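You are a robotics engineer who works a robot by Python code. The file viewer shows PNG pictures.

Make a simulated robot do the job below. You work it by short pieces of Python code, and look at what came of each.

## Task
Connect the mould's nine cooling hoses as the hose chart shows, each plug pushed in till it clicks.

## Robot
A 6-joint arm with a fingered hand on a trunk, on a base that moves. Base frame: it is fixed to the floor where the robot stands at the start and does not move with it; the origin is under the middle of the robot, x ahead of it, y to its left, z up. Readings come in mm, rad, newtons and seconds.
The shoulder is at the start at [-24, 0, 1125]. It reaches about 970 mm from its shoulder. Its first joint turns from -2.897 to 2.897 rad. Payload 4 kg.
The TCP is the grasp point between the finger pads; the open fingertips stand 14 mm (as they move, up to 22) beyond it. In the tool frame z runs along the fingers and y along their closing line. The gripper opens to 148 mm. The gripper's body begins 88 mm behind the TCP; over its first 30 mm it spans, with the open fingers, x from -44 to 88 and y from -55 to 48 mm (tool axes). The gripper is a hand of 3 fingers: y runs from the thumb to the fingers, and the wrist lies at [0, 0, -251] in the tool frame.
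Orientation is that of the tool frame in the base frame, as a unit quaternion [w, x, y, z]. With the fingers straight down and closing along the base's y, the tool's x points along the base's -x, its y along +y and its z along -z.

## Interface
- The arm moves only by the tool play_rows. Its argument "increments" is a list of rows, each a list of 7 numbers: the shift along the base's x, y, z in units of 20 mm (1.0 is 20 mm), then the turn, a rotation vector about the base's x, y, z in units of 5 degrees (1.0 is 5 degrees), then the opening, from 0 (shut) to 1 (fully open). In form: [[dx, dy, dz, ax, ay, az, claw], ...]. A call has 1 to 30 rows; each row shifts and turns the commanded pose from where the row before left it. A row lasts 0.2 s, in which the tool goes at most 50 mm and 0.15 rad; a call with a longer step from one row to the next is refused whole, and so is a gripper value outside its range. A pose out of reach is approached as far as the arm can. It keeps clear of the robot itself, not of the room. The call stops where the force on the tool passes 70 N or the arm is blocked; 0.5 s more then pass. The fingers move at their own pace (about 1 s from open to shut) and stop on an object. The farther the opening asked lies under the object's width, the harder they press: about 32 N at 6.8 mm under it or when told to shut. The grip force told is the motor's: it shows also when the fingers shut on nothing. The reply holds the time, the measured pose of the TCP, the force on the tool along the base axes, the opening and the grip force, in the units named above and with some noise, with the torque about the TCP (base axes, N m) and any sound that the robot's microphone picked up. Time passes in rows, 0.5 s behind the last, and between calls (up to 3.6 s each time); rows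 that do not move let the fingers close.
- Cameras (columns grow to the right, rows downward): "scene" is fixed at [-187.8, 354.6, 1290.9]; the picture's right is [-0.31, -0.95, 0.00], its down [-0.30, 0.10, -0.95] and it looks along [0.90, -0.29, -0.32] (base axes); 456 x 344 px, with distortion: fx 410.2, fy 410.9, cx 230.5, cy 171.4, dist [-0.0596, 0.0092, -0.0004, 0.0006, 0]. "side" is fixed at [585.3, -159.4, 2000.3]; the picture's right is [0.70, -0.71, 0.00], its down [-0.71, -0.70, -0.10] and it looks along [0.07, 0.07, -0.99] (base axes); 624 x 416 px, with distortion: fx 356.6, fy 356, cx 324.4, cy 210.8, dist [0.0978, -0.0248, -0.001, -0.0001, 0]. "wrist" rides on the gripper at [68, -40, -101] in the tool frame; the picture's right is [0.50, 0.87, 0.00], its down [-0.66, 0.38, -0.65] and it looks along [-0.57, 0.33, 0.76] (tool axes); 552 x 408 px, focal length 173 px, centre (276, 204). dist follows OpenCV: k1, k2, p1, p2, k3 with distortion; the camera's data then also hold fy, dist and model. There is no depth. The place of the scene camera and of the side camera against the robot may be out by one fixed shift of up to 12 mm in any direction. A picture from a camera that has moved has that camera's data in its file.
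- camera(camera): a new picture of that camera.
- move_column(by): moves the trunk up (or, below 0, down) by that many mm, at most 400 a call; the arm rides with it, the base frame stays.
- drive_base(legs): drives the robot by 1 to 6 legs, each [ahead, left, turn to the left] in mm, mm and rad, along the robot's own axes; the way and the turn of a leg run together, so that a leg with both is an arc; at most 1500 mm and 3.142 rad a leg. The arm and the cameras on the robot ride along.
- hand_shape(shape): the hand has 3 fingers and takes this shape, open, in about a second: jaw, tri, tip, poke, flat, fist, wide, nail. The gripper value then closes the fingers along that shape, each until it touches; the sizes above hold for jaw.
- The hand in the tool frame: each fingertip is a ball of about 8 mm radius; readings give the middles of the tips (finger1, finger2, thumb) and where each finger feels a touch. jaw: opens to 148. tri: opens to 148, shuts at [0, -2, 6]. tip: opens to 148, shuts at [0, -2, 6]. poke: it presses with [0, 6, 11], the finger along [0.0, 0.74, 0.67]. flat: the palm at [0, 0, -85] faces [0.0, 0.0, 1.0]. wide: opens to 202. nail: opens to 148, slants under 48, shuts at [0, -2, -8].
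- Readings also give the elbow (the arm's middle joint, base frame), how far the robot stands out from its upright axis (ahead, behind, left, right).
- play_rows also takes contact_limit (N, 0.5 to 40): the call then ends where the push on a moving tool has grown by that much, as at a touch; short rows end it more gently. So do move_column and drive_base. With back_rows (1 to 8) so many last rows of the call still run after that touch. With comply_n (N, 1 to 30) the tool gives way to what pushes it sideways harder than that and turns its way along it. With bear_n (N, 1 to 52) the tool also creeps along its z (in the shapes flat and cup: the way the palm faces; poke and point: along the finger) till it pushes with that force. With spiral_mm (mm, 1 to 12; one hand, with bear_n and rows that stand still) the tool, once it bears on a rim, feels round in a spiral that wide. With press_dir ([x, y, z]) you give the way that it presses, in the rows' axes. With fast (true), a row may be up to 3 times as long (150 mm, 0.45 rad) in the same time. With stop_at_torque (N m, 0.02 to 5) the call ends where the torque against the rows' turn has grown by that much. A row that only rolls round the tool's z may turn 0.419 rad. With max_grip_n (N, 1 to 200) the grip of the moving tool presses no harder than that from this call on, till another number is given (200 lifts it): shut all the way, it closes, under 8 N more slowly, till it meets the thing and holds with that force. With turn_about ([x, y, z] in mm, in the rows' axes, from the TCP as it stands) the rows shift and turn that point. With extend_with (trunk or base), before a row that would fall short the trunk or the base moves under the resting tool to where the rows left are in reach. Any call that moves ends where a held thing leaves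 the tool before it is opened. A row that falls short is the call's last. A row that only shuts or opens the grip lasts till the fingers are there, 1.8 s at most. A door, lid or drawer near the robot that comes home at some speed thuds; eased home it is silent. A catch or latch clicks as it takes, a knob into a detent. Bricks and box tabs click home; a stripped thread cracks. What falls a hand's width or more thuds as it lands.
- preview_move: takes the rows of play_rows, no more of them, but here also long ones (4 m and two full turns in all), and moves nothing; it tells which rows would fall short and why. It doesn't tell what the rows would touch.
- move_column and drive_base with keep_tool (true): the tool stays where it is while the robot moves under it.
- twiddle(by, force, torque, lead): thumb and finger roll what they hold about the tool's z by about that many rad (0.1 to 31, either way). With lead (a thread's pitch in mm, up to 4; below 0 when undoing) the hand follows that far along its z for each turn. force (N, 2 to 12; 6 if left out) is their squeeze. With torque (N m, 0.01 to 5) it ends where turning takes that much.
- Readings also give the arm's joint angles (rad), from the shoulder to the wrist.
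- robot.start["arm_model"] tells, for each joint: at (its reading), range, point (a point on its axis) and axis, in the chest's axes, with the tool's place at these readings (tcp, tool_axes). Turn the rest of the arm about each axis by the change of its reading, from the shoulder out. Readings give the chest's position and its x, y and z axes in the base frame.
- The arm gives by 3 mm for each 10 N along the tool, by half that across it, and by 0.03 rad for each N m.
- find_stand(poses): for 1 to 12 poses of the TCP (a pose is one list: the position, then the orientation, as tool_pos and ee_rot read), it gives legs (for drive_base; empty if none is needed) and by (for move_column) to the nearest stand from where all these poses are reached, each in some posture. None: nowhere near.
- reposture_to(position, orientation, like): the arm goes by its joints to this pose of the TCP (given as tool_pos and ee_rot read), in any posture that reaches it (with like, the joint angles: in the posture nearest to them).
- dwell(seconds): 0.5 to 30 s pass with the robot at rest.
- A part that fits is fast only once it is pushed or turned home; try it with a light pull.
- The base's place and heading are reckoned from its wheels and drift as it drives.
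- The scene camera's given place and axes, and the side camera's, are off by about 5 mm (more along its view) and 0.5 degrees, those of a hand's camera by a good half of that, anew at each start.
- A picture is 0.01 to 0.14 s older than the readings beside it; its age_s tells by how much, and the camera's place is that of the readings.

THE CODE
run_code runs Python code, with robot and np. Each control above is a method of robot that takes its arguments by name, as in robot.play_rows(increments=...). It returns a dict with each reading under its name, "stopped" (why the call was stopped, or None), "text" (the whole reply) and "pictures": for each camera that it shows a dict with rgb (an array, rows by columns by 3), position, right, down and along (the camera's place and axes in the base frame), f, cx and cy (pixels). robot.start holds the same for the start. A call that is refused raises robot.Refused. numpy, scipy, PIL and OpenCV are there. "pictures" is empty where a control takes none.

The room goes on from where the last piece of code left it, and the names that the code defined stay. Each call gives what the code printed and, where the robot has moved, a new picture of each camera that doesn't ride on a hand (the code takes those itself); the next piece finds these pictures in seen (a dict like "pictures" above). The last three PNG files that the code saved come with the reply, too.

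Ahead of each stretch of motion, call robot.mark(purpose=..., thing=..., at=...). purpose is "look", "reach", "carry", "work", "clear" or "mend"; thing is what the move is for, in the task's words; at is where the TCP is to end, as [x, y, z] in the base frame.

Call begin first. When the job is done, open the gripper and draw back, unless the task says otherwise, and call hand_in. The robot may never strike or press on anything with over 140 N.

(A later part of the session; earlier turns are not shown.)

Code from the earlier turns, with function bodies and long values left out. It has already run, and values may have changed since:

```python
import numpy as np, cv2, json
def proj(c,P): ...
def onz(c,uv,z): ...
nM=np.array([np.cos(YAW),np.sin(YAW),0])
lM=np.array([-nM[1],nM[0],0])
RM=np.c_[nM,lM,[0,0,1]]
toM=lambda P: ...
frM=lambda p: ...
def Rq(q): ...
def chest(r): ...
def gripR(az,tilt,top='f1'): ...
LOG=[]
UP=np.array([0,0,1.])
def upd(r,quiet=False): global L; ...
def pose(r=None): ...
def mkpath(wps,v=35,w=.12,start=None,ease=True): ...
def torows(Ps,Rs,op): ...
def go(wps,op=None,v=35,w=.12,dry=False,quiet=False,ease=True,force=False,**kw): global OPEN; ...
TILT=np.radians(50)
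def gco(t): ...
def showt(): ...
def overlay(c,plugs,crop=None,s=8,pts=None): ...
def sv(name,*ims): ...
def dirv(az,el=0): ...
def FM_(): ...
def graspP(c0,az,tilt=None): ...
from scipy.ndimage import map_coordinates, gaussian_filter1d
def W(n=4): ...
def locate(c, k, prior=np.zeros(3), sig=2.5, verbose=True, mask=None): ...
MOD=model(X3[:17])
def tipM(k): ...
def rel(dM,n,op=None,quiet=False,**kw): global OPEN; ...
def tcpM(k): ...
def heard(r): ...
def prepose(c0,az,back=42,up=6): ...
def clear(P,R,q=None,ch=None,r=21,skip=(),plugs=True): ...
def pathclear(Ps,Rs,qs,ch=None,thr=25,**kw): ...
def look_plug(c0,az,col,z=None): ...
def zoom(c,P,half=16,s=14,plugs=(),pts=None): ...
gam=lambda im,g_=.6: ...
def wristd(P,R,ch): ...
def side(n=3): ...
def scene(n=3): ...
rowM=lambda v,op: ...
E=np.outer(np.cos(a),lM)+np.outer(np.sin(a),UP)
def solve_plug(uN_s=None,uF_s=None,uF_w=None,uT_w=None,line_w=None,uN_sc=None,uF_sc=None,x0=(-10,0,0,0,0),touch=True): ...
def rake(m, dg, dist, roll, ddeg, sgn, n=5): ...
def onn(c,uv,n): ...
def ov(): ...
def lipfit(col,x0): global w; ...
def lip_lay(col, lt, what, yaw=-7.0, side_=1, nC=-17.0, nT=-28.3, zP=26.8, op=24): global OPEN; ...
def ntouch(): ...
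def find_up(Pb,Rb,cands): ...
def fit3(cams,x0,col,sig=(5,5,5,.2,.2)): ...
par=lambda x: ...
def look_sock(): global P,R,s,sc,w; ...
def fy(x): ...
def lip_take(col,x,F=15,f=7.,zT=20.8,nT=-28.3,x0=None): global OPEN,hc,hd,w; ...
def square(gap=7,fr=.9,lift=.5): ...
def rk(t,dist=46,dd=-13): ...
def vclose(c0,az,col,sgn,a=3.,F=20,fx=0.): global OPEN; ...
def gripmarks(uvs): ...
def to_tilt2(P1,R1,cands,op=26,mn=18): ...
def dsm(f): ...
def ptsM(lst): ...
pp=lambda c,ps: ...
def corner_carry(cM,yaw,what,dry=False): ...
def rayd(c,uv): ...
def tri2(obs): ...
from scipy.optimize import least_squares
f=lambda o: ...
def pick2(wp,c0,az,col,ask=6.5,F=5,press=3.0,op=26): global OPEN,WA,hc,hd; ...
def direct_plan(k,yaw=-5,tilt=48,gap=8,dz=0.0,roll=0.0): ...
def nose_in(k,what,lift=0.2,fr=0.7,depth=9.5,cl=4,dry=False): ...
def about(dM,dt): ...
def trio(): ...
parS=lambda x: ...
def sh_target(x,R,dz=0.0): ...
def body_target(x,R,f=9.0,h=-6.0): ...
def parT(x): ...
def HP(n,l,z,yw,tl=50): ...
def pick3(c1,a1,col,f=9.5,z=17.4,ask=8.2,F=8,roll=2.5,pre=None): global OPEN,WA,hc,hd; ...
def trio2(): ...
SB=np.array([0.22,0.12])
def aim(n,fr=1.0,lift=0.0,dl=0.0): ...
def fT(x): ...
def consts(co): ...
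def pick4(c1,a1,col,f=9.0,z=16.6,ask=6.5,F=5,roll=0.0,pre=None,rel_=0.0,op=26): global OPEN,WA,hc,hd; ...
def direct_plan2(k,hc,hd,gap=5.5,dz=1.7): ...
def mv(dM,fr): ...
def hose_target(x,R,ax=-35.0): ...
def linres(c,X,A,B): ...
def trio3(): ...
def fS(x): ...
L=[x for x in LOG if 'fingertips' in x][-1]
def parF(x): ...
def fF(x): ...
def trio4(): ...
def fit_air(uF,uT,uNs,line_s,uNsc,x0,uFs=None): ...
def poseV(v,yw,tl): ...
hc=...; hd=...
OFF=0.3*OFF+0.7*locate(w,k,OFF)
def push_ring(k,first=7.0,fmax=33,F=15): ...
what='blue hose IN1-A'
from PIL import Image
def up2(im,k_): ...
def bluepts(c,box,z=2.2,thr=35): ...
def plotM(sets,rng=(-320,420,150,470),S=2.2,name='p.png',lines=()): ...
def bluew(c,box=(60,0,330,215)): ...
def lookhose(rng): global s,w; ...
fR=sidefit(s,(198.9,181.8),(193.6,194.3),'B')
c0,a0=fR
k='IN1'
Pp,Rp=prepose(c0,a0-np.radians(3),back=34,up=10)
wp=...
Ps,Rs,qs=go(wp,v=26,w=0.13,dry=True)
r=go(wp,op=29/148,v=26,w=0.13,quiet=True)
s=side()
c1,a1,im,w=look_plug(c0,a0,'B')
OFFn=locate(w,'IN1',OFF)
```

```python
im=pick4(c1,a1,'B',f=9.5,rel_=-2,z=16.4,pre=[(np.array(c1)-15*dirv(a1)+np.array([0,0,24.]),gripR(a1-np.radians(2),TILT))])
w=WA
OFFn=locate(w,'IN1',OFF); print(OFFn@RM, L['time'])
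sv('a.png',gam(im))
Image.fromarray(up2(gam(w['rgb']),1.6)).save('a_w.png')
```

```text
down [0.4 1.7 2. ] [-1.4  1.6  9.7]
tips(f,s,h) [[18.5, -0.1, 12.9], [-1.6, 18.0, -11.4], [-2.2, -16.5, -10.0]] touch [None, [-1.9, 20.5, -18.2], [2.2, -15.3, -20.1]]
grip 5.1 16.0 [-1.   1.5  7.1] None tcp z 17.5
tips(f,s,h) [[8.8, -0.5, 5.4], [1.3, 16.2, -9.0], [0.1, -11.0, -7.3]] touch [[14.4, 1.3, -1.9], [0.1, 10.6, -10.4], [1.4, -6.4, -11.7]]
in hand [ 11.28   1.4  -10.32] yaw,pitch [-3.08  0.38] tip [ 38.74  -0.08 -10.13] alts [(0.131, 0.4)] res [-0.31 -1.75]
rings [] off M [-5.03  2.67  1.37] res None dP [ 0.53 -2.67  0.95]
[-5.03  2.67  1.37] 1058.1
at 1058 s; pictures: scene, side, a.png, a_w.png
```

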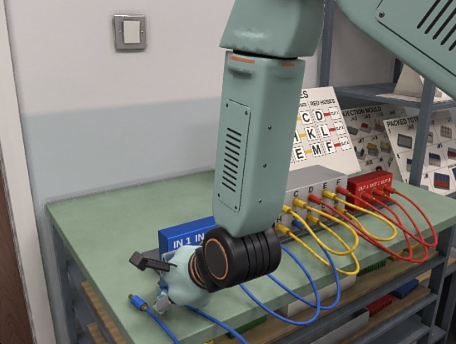

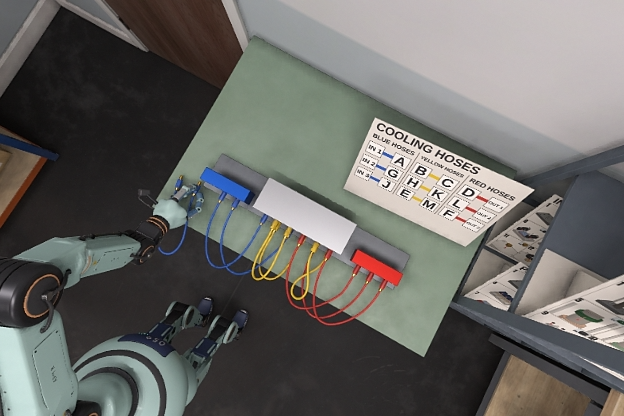

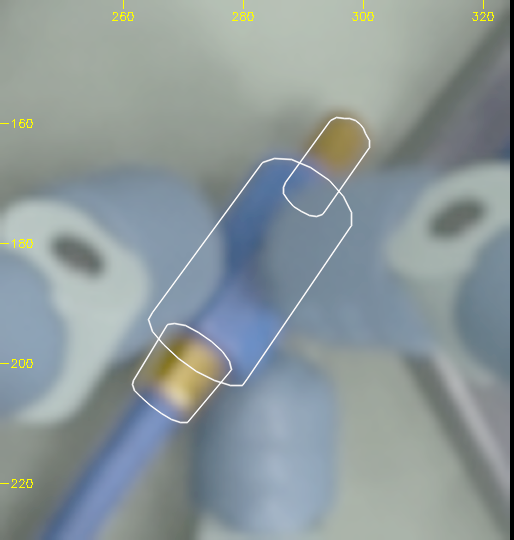

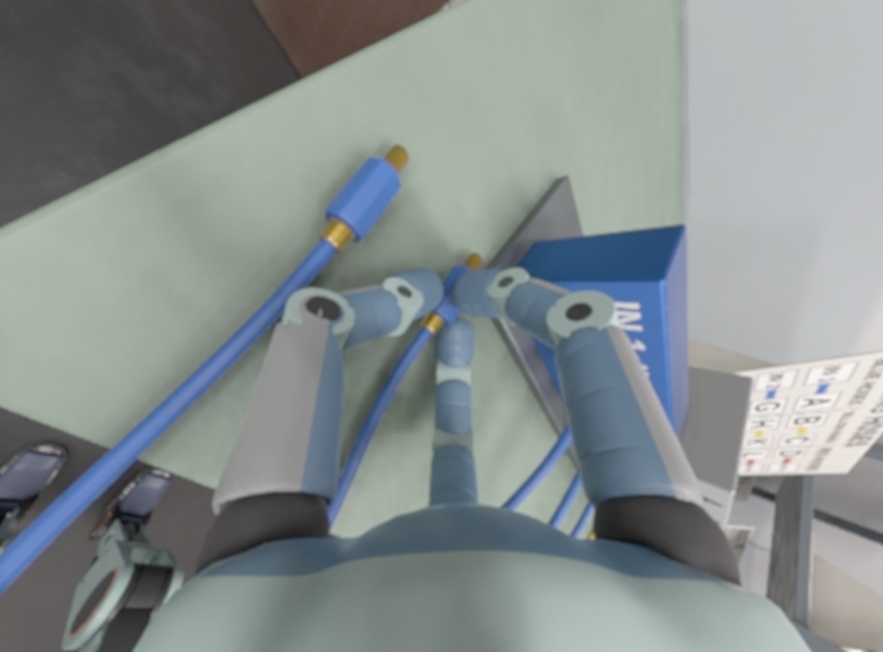

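```python
wp=direct_plan2(k,hc,hd)
print([toM(p).round(1) for p,_ in wp])
robot.mark(purpose='carry',thing=what,at=wp[-1][0].tolist())
r=go(wp,v=11,w=0.13,ease=False,quiet=True)
print(r['stopped'],toM(pose()[0]),FM_(),L['grip_width'],L['gripper_force'],L['time'],heard(r)); showt()
w=W(2); s=side(2); sc=scene(2)
OFFn=locate(w,k,OFF); print(OFFn@RM,'tip',tipM(k))
trio2()
Image.fromarray(up2(gam(w['rgb']),1.6)).save('a_w.png')
```

```text
[array([-50.7, 355.2,  23.5]), array([-50.5, 333.3,  44.4]), array([-57.8, 308.9,  59.8]), array([-48.8, 306.5,  60.8])]
None [-48.1  305.39  58.03] [-0.29  0.4  -0.3 ] 14.3 3.2 1059.9 []
tips(f,s,h) [[10.4, 0.8, 5.9], [-0.8, 15.9, -9.7], [0.3, -12.3, -8.6]] touch [None, [0.9, 9.2, -10.9], [-0.4, -5.6, -9.9]]
rings [('IN1', [2.7, 3.0], np.float64(10.57), 24)] off M [-4.42  2.23  2.31] res 0.1 dP [-1.24 -1.31  1.32]
[-4.42  2.23  2.31] tip [-4.84 -0.91 -1.29]
at 1060 s; pictures: scene, side, a.png, a_w.png
```

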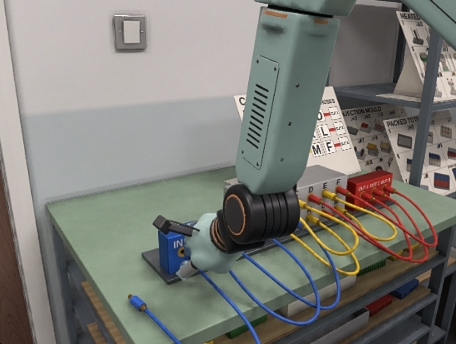

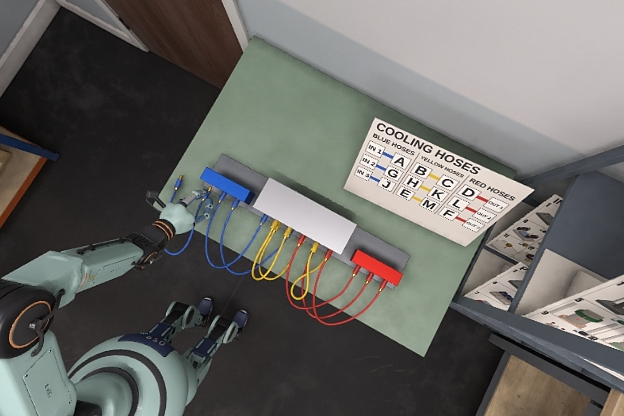

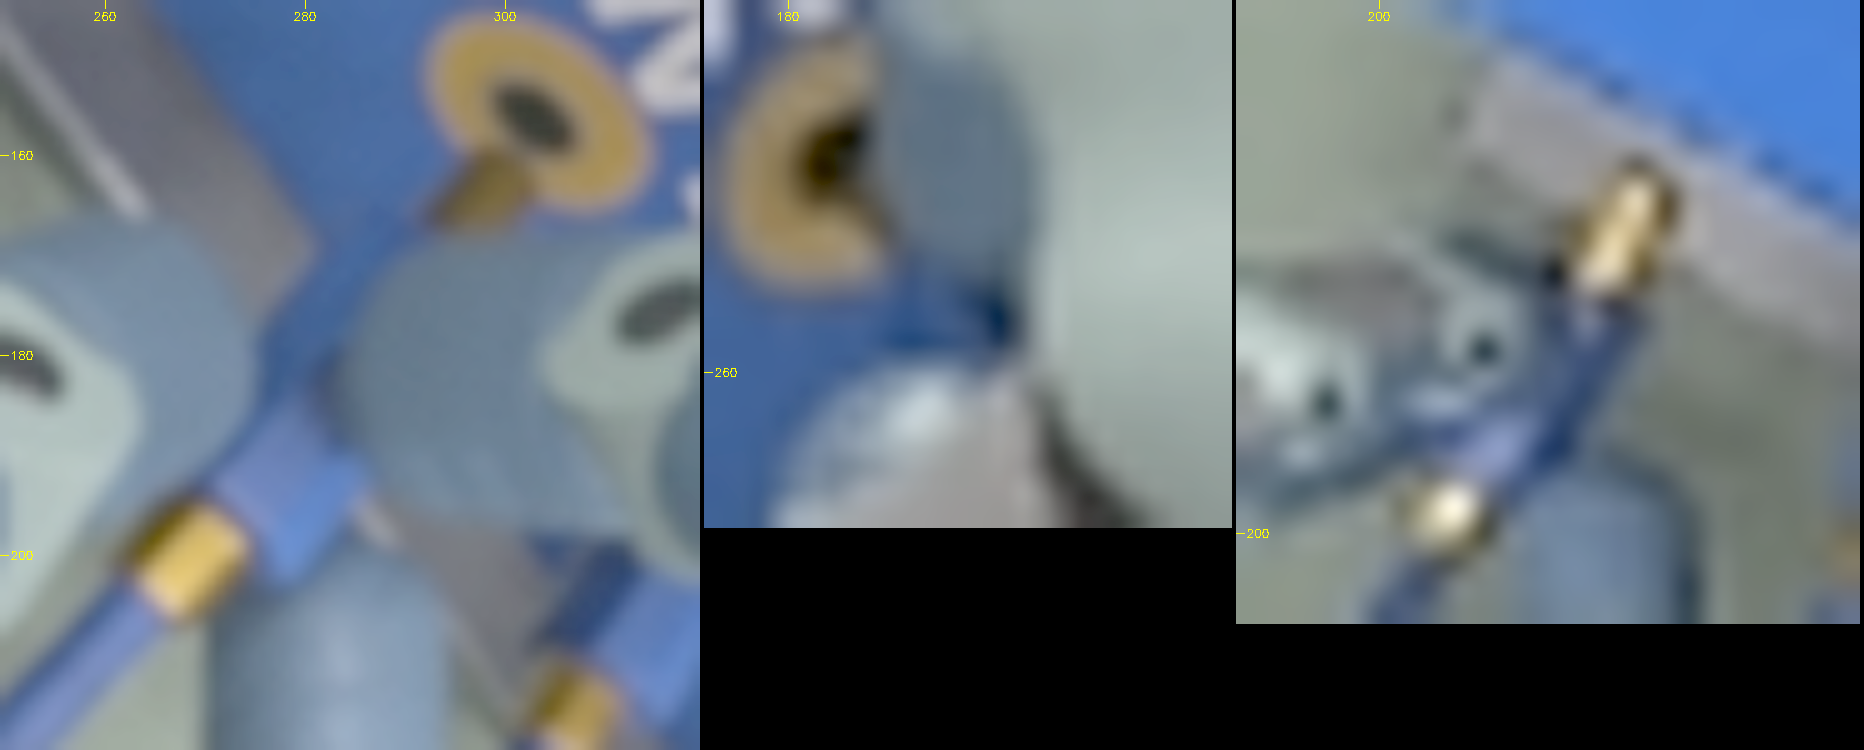

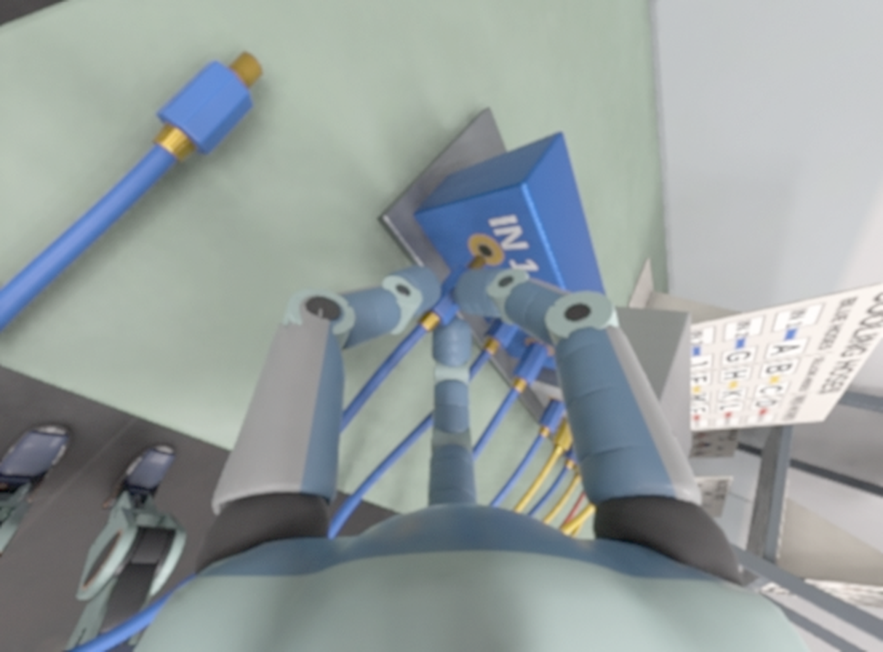

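```python
import types
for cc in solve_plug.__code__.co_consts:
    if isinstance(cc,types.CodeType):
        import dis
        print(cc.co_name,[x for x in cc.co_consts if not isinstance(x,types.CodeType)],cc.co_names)
OFF=0.3*OFF+0.7*OFFn
hc0,hd0=hc.copy(),hd.copy()
hc,hd=solve_plug(np.array([209.46,188.4])+SB,np.array([202.73,199.3])+SB,(268.2,200.0),(299.3,162.6),x0=(-5,0,0,0,0))
P,R=pose(); c=P+R@hc; d=R@hd
sv('a.png',gam(overlay(w,[(c,d)],(250,145,320,220),10),0.55),gam(zoom(sc,MOD[k]-24*nM,11,24,plugs=[(c-OFF,d)]),0.6),gam(zoom(s,MOD[k]-30*nM,12,26,plugs=[(c-OFF,d)]),0.7))
```

```text
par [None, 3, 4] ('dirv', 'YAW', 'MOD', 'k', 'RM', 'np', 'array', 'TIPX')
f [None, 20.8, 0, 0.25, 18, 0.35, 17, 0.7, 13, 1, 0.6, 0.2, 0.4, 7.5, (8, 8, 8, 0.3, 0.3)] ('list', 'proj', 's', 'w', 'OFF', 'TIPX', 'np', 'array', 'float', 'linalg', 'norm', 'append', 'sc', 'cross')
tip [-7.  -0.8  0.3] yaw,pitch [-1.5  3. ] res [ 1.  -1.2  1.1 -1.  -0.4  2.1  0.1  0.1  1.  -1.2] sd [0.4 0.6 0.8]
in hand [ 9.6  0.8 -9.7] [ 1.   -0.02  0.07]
at 1060 s; pictures: a.png
```

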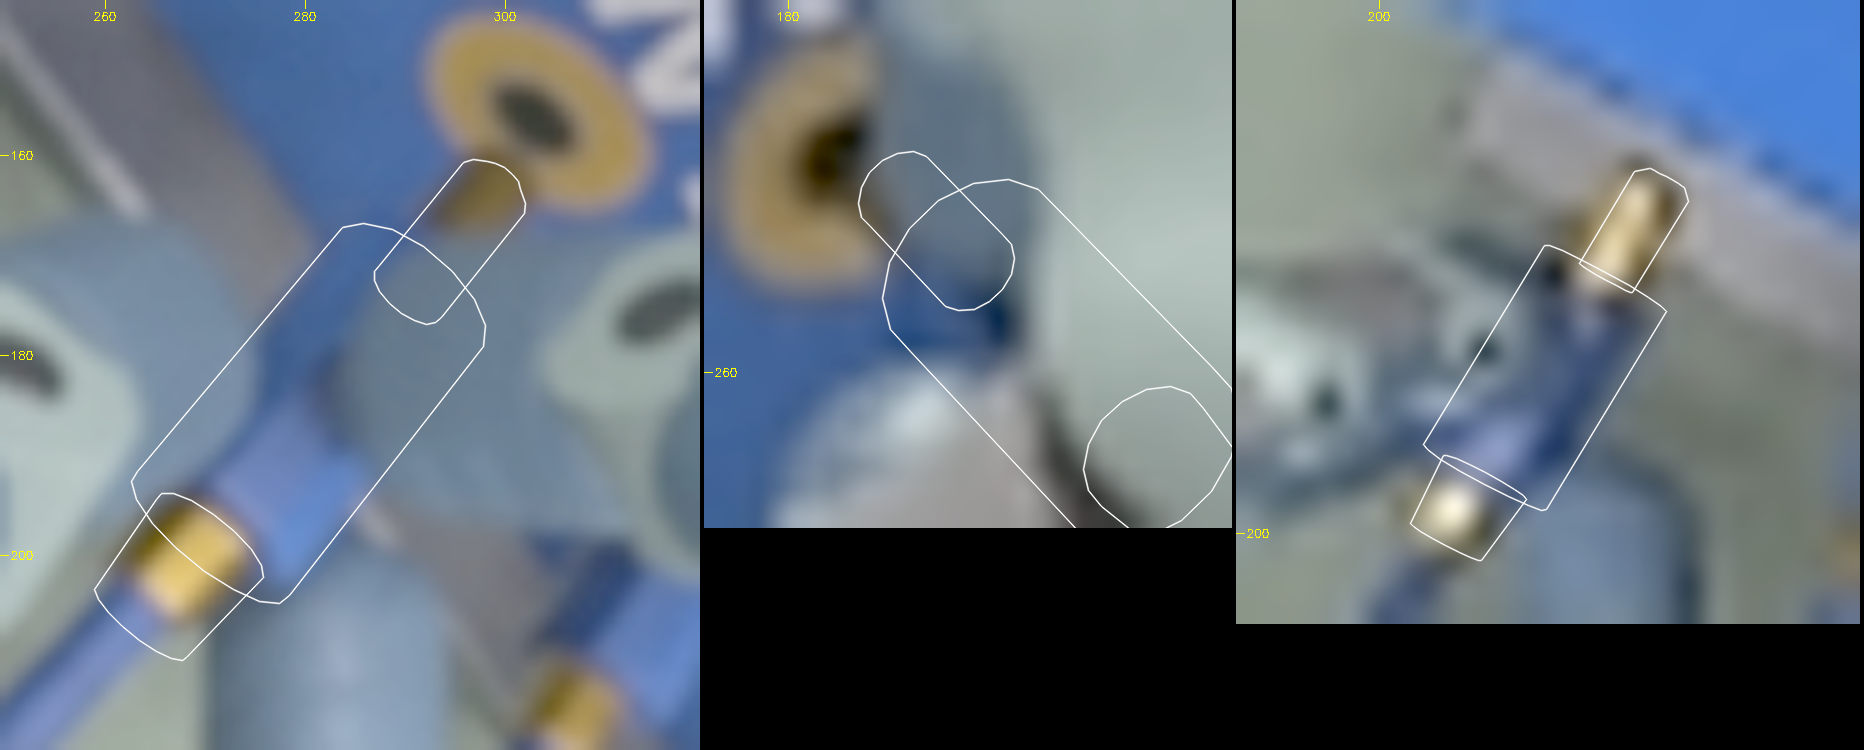

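```python
wp=[aim(-3.5,0.7,0.5,0.0),aim(7.0,0.7,0.3,0.0)]
r=go(wp,v=2.8,w=0.05,ease=False,quiet=True,contact_limit=2.5)
print(r['stopped'],toM(pose()[0]),FM_(),L['grip_width'],L['gripper_force'],L['time'],heard(r),'tip',tipM(k)); showt()
w=W(2); s=side(2); sc=scene(2)
P,R=pose(); c=P+R@hc; d=R@hd
sv('a.png',gam(overlay(w,[],(250,145,320,220),10),0.55),gam(zoom(sc,MOD[k]-24*nM,11,24),0.6),gam(zoom(s,MOD[k]-30*nM,12,26),0.7))
sv('b.png',gam(overlay(w,[(c,d)],(250,145,320,220),7,proj(w,MOD[k]+OFF+11.2*E)),0.55),gam(zoom(sc,MOD[k]-24*nM,11,20,plugs=[(c-OFF,d)]),0.6),gam(zoom(s,MOD[k]-30*nM,12,20,plugs=[(c-OFF,d)]),0.7))
```

```text
STOPPED stopped in row 6: the force on the tool changed by as much as was asked; the commanded pose now lies on the row's line, as far along as the tool got
stopped in row 6: the force on the tool changed by as much as was asked; the commanded pose now lies on the row's line, as far along as the tool got [-38.43 305.57  58.33] [ 0.77 -0.23  0.1 ] 14.4 3.0 1061.6 [] tip [ 2.41 -0.02 -0.76]
tips(f,s,h) [[10.4, 0.8, 5.9], [0.5, 15.2, -9.3], [0.3, -12.3, -8.6]] touch [None, [0.1, 7.9, -10.8], [-0.3, -6.3, -9.5]]
at 1062 s; pictures: scene, side, a.png, b.png
```

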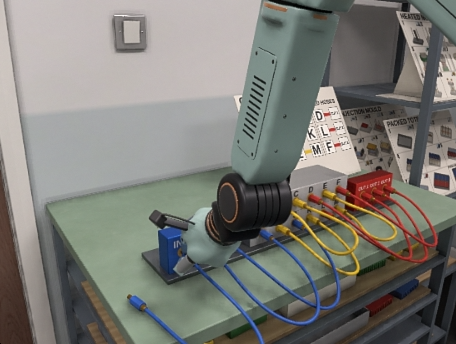

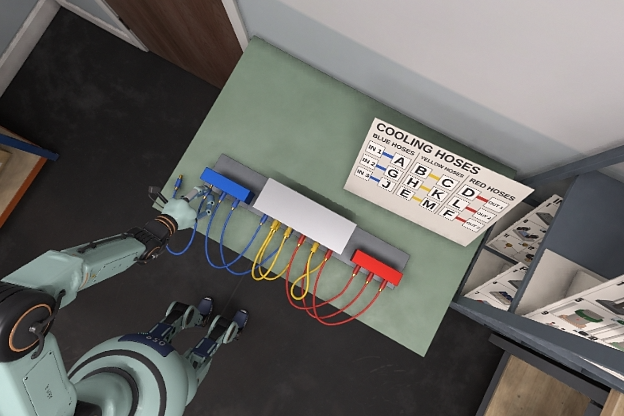

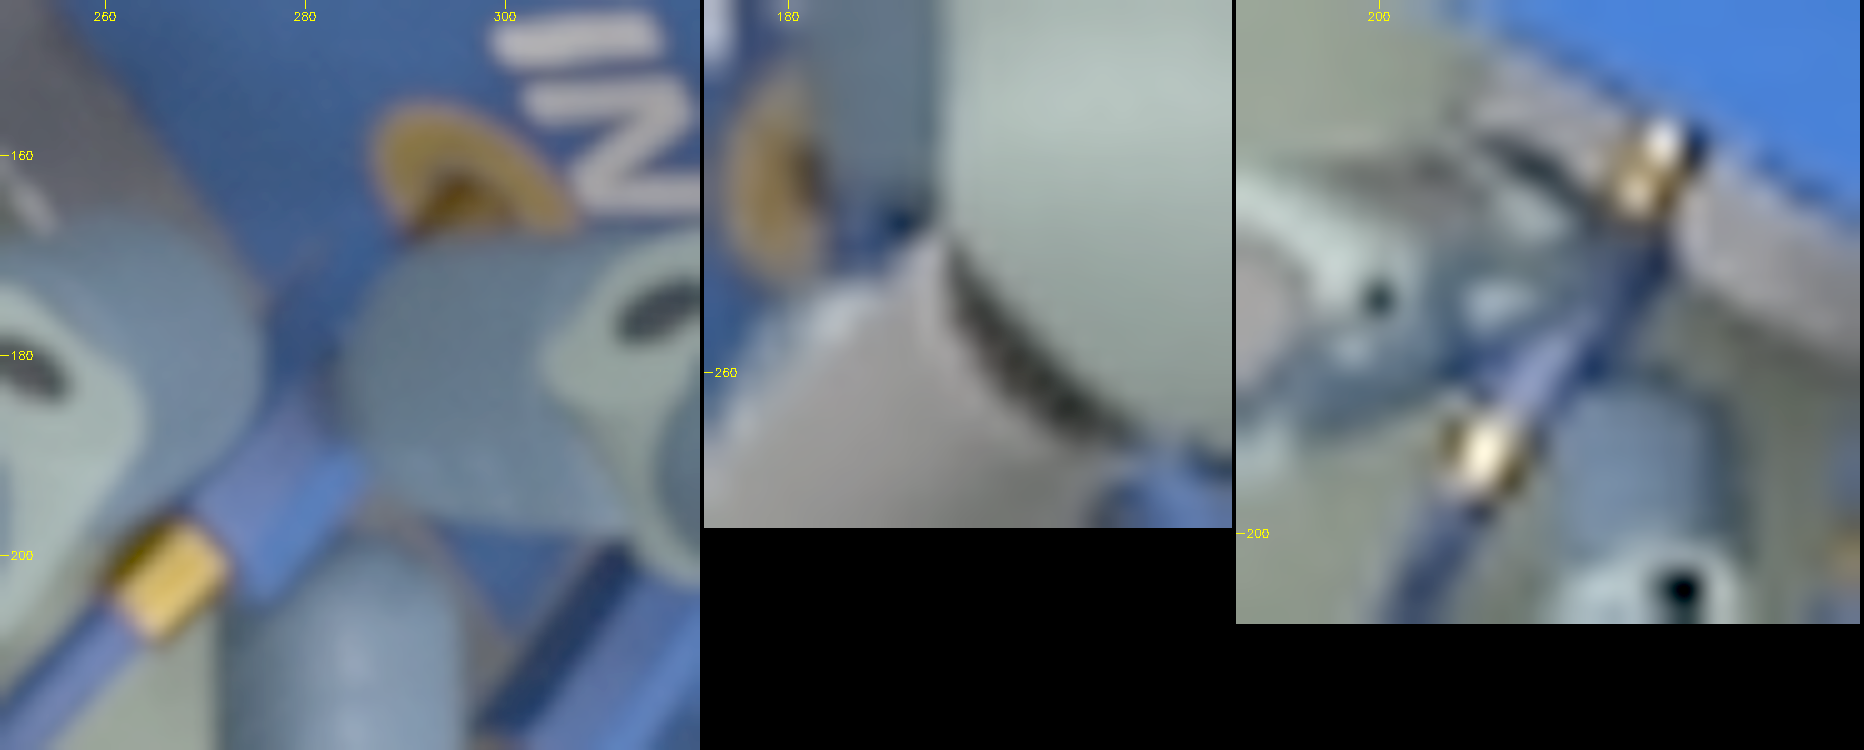

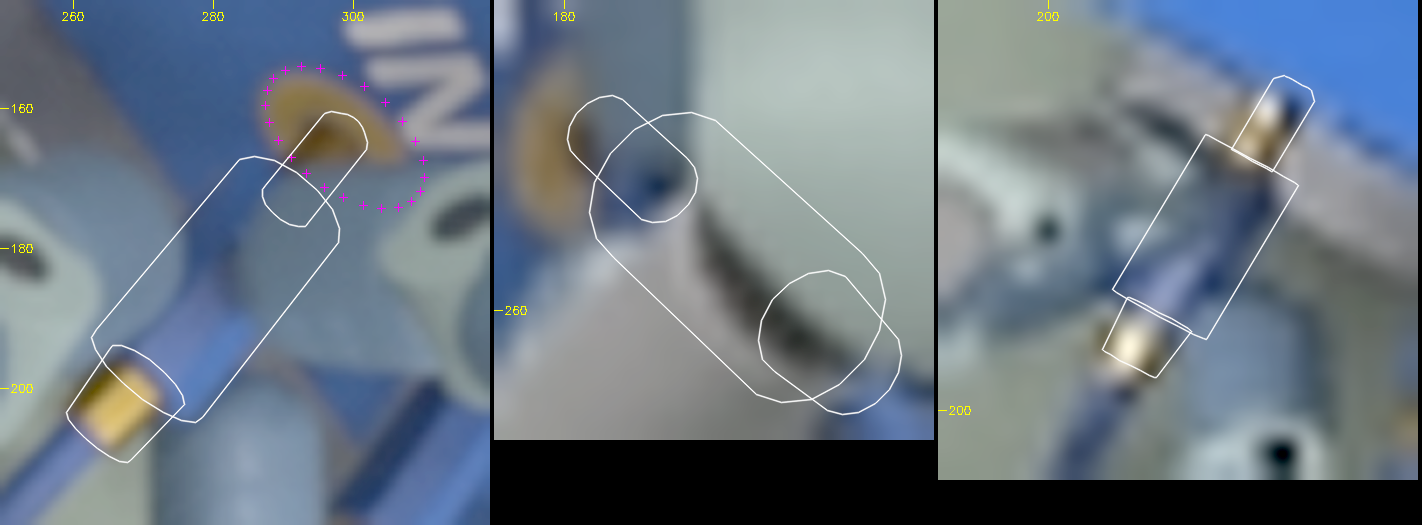

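```python
print(proj(s,MOD[k]),proj(s,MOD[k]-45.5*nM),proj(s,MOD[k]-42*nM), toM(s['position']))
uFs=np.array([195+(1485-1236)/26-0.5,180+452/26-0.5]); print(uFs)
hc1,hd1=solve_plug(None,uFs+SB,(265.7,202.3),None,x0=(1,0,0,0,0.05))
# calibration: seated neighbours
print('IN2 seated ferrule model',proj(s,MOD['IN2']-31*nM))
sv('a.png',gam(zoom(s,MOD['IN1']-25*nM-25*lM,22,20),0.7),gam(overlay(w,[],(280,150,312,176),26,proj(w,MOD[k]+OFF+3.7*E)),0.45))
print(locate(w,k,OFF)@RM)
```

```text
[[212.02 184.28]] [[204.39 197.09]] [[204.98 196.1 ]] [  -3.8   -96.78 1141.26]
[204.08 196.88]
tip [ 0.6 -1.  -1.5] yaw,pitch [-2.7  0.7] res [ 0.3 -0.5 -0.2  0.3 -0.4 -0.5] sd [0.6 3.2 6.5]
in hand [  7.8   0.8 -10.4] [1.   0.02 0.06]
IN2 seated ferrule model [[219.78 200.03]]
rings [] off M [-4.6   2.36  2.03] res None dP [ 0.57 -1.18  2.76]
[-4.6   2.36  2.03]
at 1062 s; pictures: a.png
```

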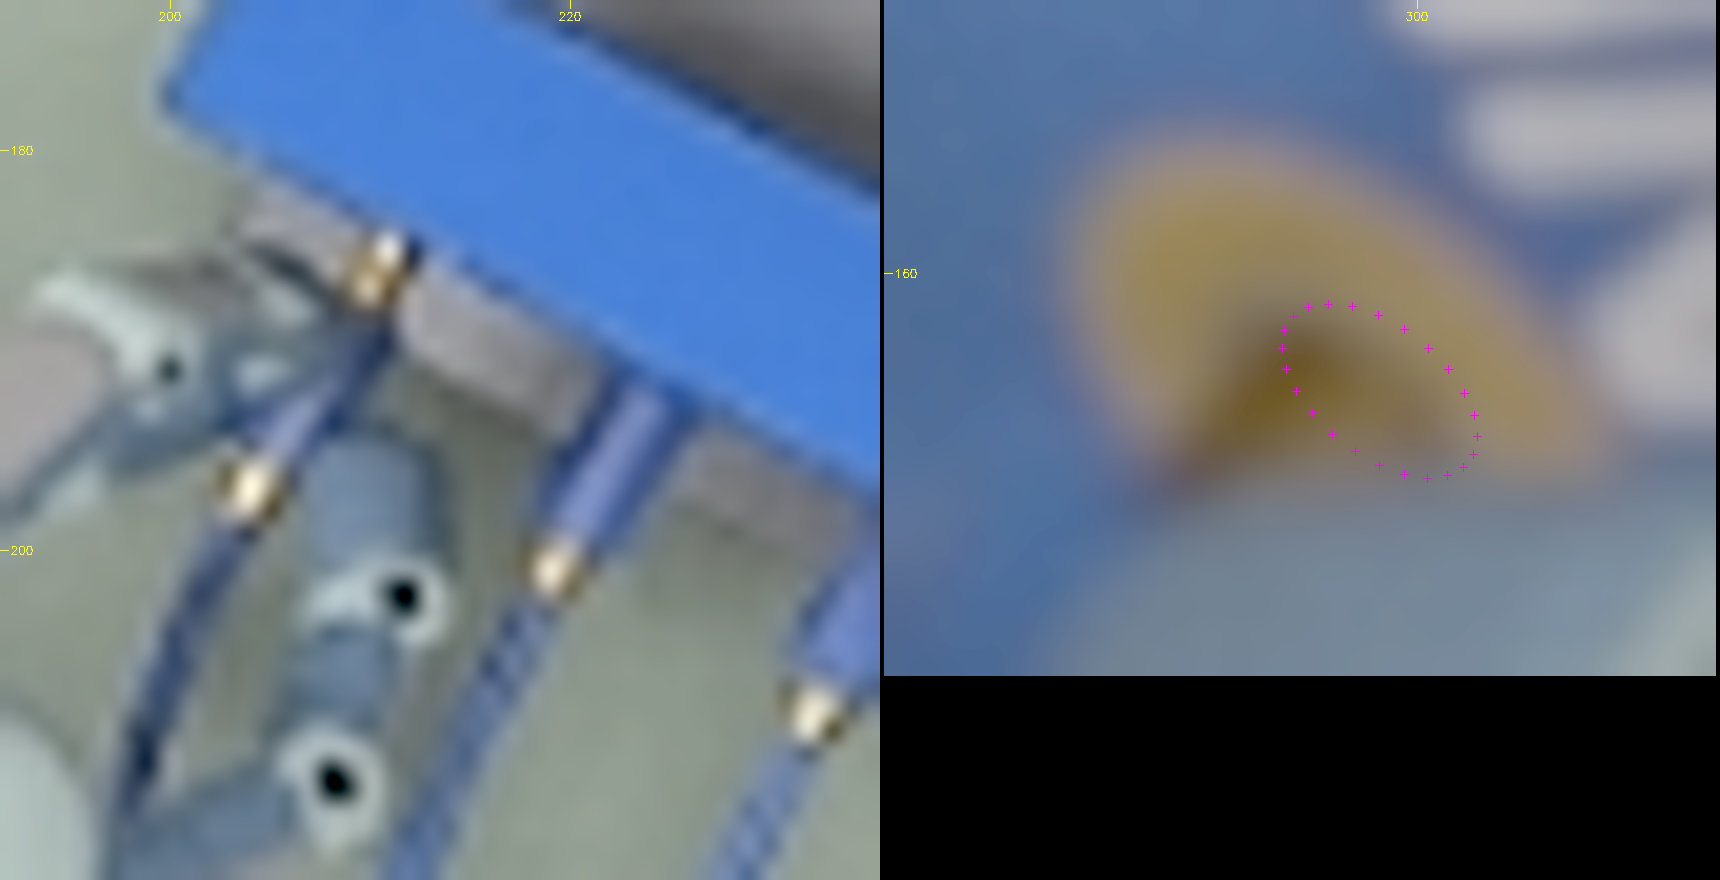

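```python
w=W(6)
def arcfit(c,k,off,angs,r=10.57):
    im=c['rgb'].astype(float); b=im[...,0]-im[...,2]
    pts=[]
    for a in np.radians(angs):
        e=np.cos(a)*lM+np.sin(a)*UP; rr=np.linspace(7.5,14.5,57)
        uv=proj(c,MOD[k]+off+rr[:,None]*e); p=map_coordinates(b,[uv[:,1],uv[:,0]],order=3)
        hi=p[:20].max(); lo=p[-10:].mean(); i=np.where(p>(hi+lo)/2)[0].max()
        if i<56 and hi-lo>35:
            t=(p[i]-(hi+lo)/2)/(p[i]-p[i+1]); pts.append((rr[i]+t*0.125)*np.array([np.cos(a),np.sin(a)]))
    pts=np.array(pts); o=least_squares(lambda x:np.linalg.norm(pts-x[:2],axis=1)-r,[0,0]); o2=least_squares(lambda x:np.linalg.norm(pts-x[:2],axis=1)-x[2],[0,0,r])
    print(len(pts),o.x.round(2),np.abs(o.fun).max().round(2),o2.x.round(2))
    return off+o.x[0]*lM+o.x[1]*UP
O2=arcfit(w,k,OFF,np.arange(-45,135,7.5)); print(O2@RM)
sv('a.png',gam(overlay(w,[],(280,150,312,176),26),0.45),gam(overlay(w,[],(280,150,312,176),26,np.vstack([proj(w,MOD[k]+O2+3.7*E),proj(w,MOD[k]+O2+10.57*E)])),0.45))
p0=proj(w,MOD[k]+O2)[0]
for v_ in (nM,lM,UP): print((proj(w,MOD[k]+O2+v_)[0]-p0).round(2))
print(L['time'],p0)
```

```text
20 [-0.33 -1.6 ] 0.47 [ 0.03 -1.38 10.22]
[-4.6   2.03  0.43]
[ 0.63 -0.8 ]
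[-0.52 -0.9 ]
[0.86 0.01]
1061.6 [297.32 164.87]
at 1062 s; pictures: a.png
```

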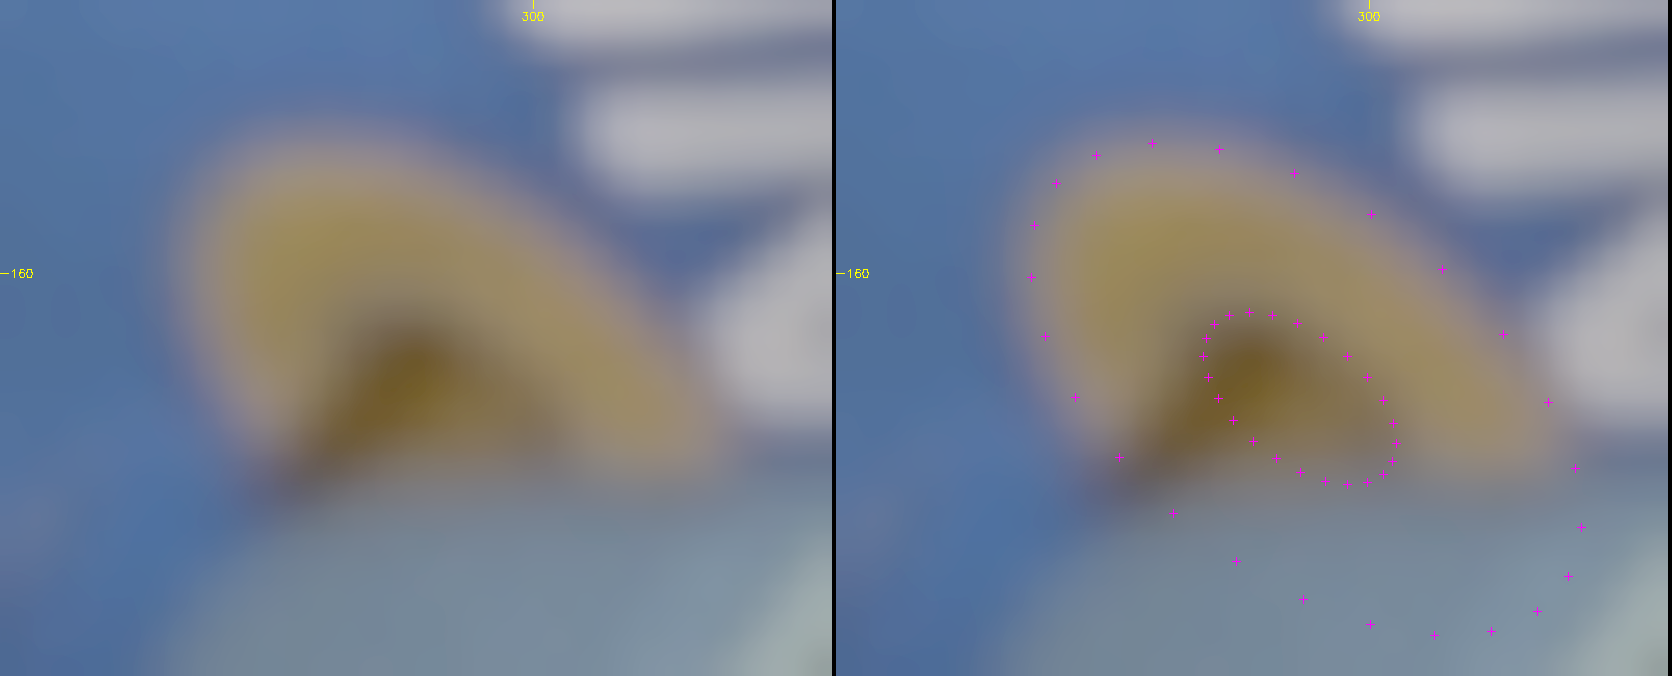

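```python
OFF=0.5*(OFF+O2)
r=rel([3.2,0,0],2,quiet=True)
print(r['stopped'],toM(pose()[0]),FM_(),L['grip_width'],L['gripper_force'],L['time'],heard(r)); showt()
w=W(3); s=side(3); sc=scene(2)
sv('a.png',gam(overlay(w,[],(250,145,320,220),10),0.55),gam(zoom(s,MOD[k]-30*nM,12,26),0.7))
def fer_s(s,uv0):
    im=s['rgb'].astype(float); b=np.clip(im[...,0]-im[...,2]+0.25*(im.mean(2)-110),0,None); u0,v0=np.round(uv0).astype(int)
    ys,xs=np.mgrid[v0-3:v0+4,u0-3:u0+4]; wt=b[ys,xs]; wt=np.clip(wt-0.35*wt.max(),0,None)
    return np.array([(xs*wt).sum(),(ys*wt).sum()])/wt.sum()
u1=fer_s(s,(204,196)); u2=fer_s(s,(219,201)); print(u1,u2,toM(onz(s,u1,MOD[k][2])),toM(onz(s,u2,MOD[k][2])))
```

```text
None [-37.28 305.22  60.63] [-2.47  0.13 -1.  ] 14.5 2.7 1062.3 []
tips(f,s,h) [[10.4, 0.8, 5.9], [0.5, 15.2, -9.3], [0.3, -12.3, -8.6]] touch [None, [-0.0, 9.0, -9.0], [-1.2, -5.5, -9.9]]
[203.75 196.63] [219.18 201.05] [-44.86 304.19  47.34] [-34.25 256.55  47.34]
at 1062 s; pictures: scene, side, a.png
```

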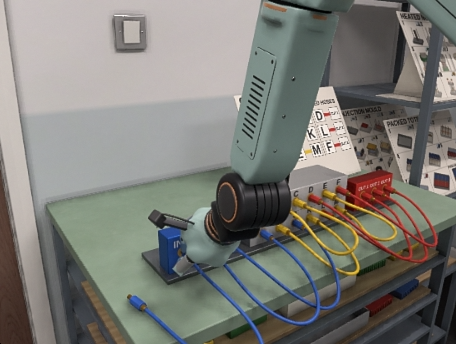

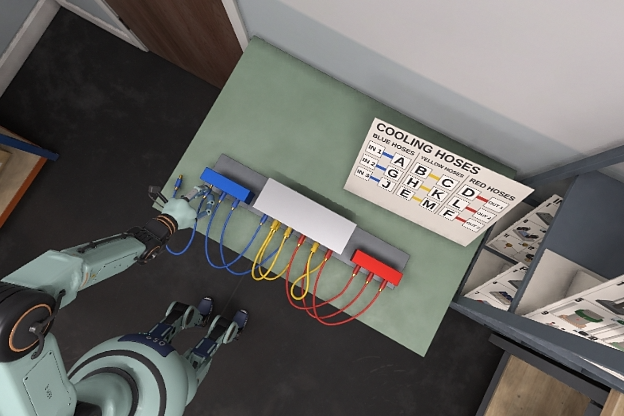

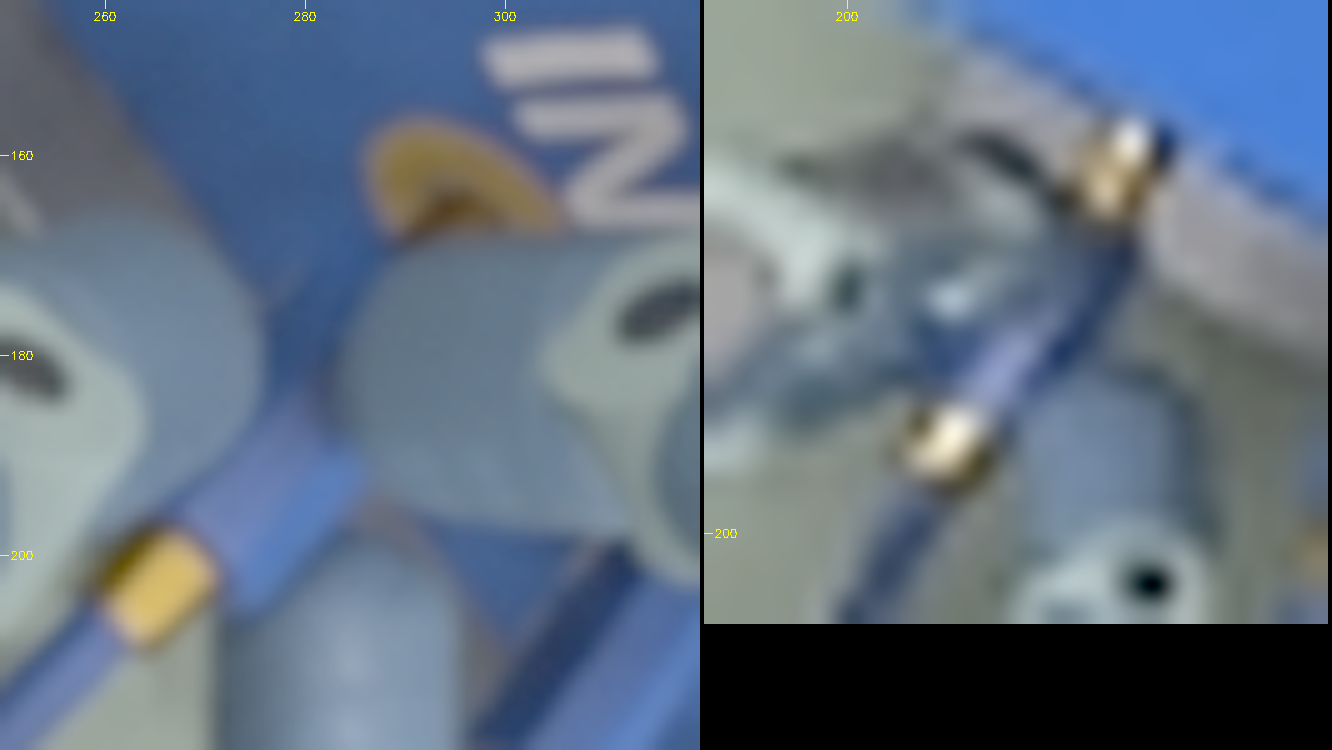

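```python
robot.mark(purpose='reach',thing=what,at=frM(np.array([-66.5,304,42.])).tolist())
P,R=pose(); m=toM(P)
OPEN=23/148
wp=[(P+RM@np.array([-4.5,0,2.]),R),HP(-58,m[1],54,-5,58),HP(-67,m[1]-0.3,45,-9,72)]
Ps,Rs=mkpath(wp[1:],9,0.09,start=wp[0],ease=True)
rows=[rowM([-1.5,0,0.7],OPEN),rowM([-1.5,0,0.7],OPEN),rowM([-1.5,0,0.6],OPEN)]+torows(Ps,Rs,OPEN)
print(len(rows)); print(clear(*wp[-1]))
r=upd(robot.play_rows(increments=rows),True)
print(r['stopped'],toM(pose()[0]),FM_(),L['grip_width'],L['gripper_force'],L['time'],heard(r)); showt()
w=W(3); s=side(3); sc=scene(3)
sv('a.png',gam(overlay(w,[],(235,115,335,230),8),0.55),gam(zoom(sc,MOD[k]-38*nM,20,16),0.6),gam(zoom(s,MOD[k]-38*nM,18,18),0.7))
Image.fromarray(up2(gam(w['rgb']),1.6)).save('a_w.png')
```

```text
10
{'mould': (np.float64(145.7130435807521), 13), 'blue': (np.float64(46.95445327546185), 0), 'red': (np.float64(453.7169201214715), 14), 'plate': (np.float64(44.4316446547215), 20), 'table': (np.float64(19.877590403539216), 13), 'wall': (np.float64(561.9544532754619), 0), 'shelf': (np.float64(796.2520622221857), 16), 'bench': (np.float64(898.3086437938816), 16), 'chart': (np.float64(419.13250064257204), 11), 'plugH': (np.float64(195.29535542750304), 13), 'plugOUT3': (np.float64(558.5675128663536), 16), 'plugG': (np.float64(151.4276169296628), 13), 'plugK': (np.float64(284.1358268137305), 14), 'plugM': (np.float64(373.0694984814925), 16), 'plugF': (np.float64(376.16669871995816), 16), 'plugIN3': (np.float64(64.90859405537611), 13), 'plugB': (np.float64(201.7766100011806), 13), 'plugJ': (np.float64(239.70528559923775), 13), 'plugC': (np.float64(244.9343142078923), 14), 'plugL': (np.float64(328.59368789754035), 15), 'plugD': (np.float64(288.489245733443), 15), 'plugIN2': (np.float64(30.001845085686508), 10), 'plugOUT1':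 (np.float64(469.2247955312273), 16), 'plugE': (np.float64(332.2614190390655), 15), 'plugOUT2': (np.float64(513.8478768521117), 16)}
None [-65.52 304.86  44.23] [-0.43  0.65 -0.7 ] 23.4 0.1 1064.7 []
tips(f,s,h) [[17.6, -0.0, 10.9], [-1.1, 17.7, -11.2], [-1.2, -16.1, -10.1]] touch []
at 1065 s; pictures: scene, side, a_w.png
```

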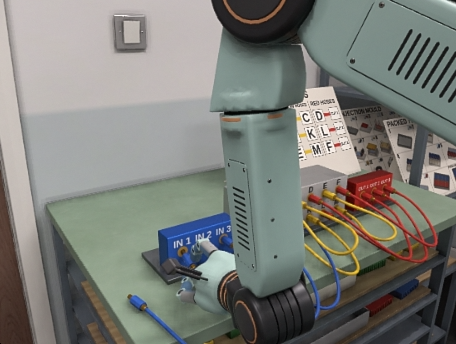

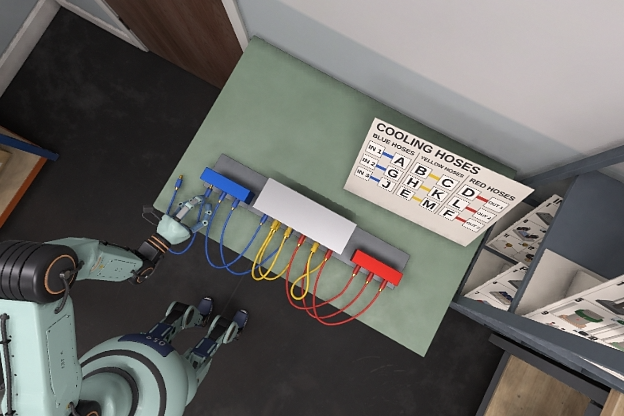

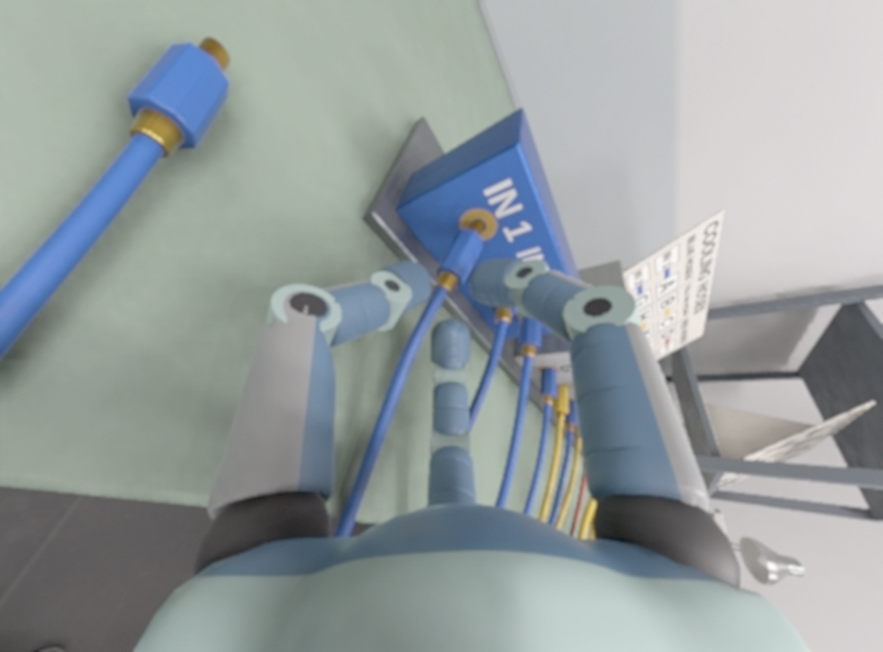

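```python
sv('c1.png',gam(overlay(w,[],(235,120,325,240),7),0.55),gam(zoom(sc,MOD[k]-38*nM,18,15),0.6),gam(zoom(s,MOD[k]-38*nM,16,18),0.7))
O3=locate(w,k,OFF); print(O3@RM); O4=arcfit(w,k,OFF,np.arange(-45,200,7.5)); print(O4@RM)
```

```text
rings [('IN1', [1.7, 1.3], np.float64(10.58), 29)] off M [-4.76  1.82  1.4 ] res 0.0 dP [ 0.65 -1.11  1.2 ]
[-4.76  1.82  1.4 ]
33 [-0.34  0.09] 0.9 [-0.34  0.07 10.59]
[-4.6   1.86  1.32]
at 1065 s; pictures: c1.png
```

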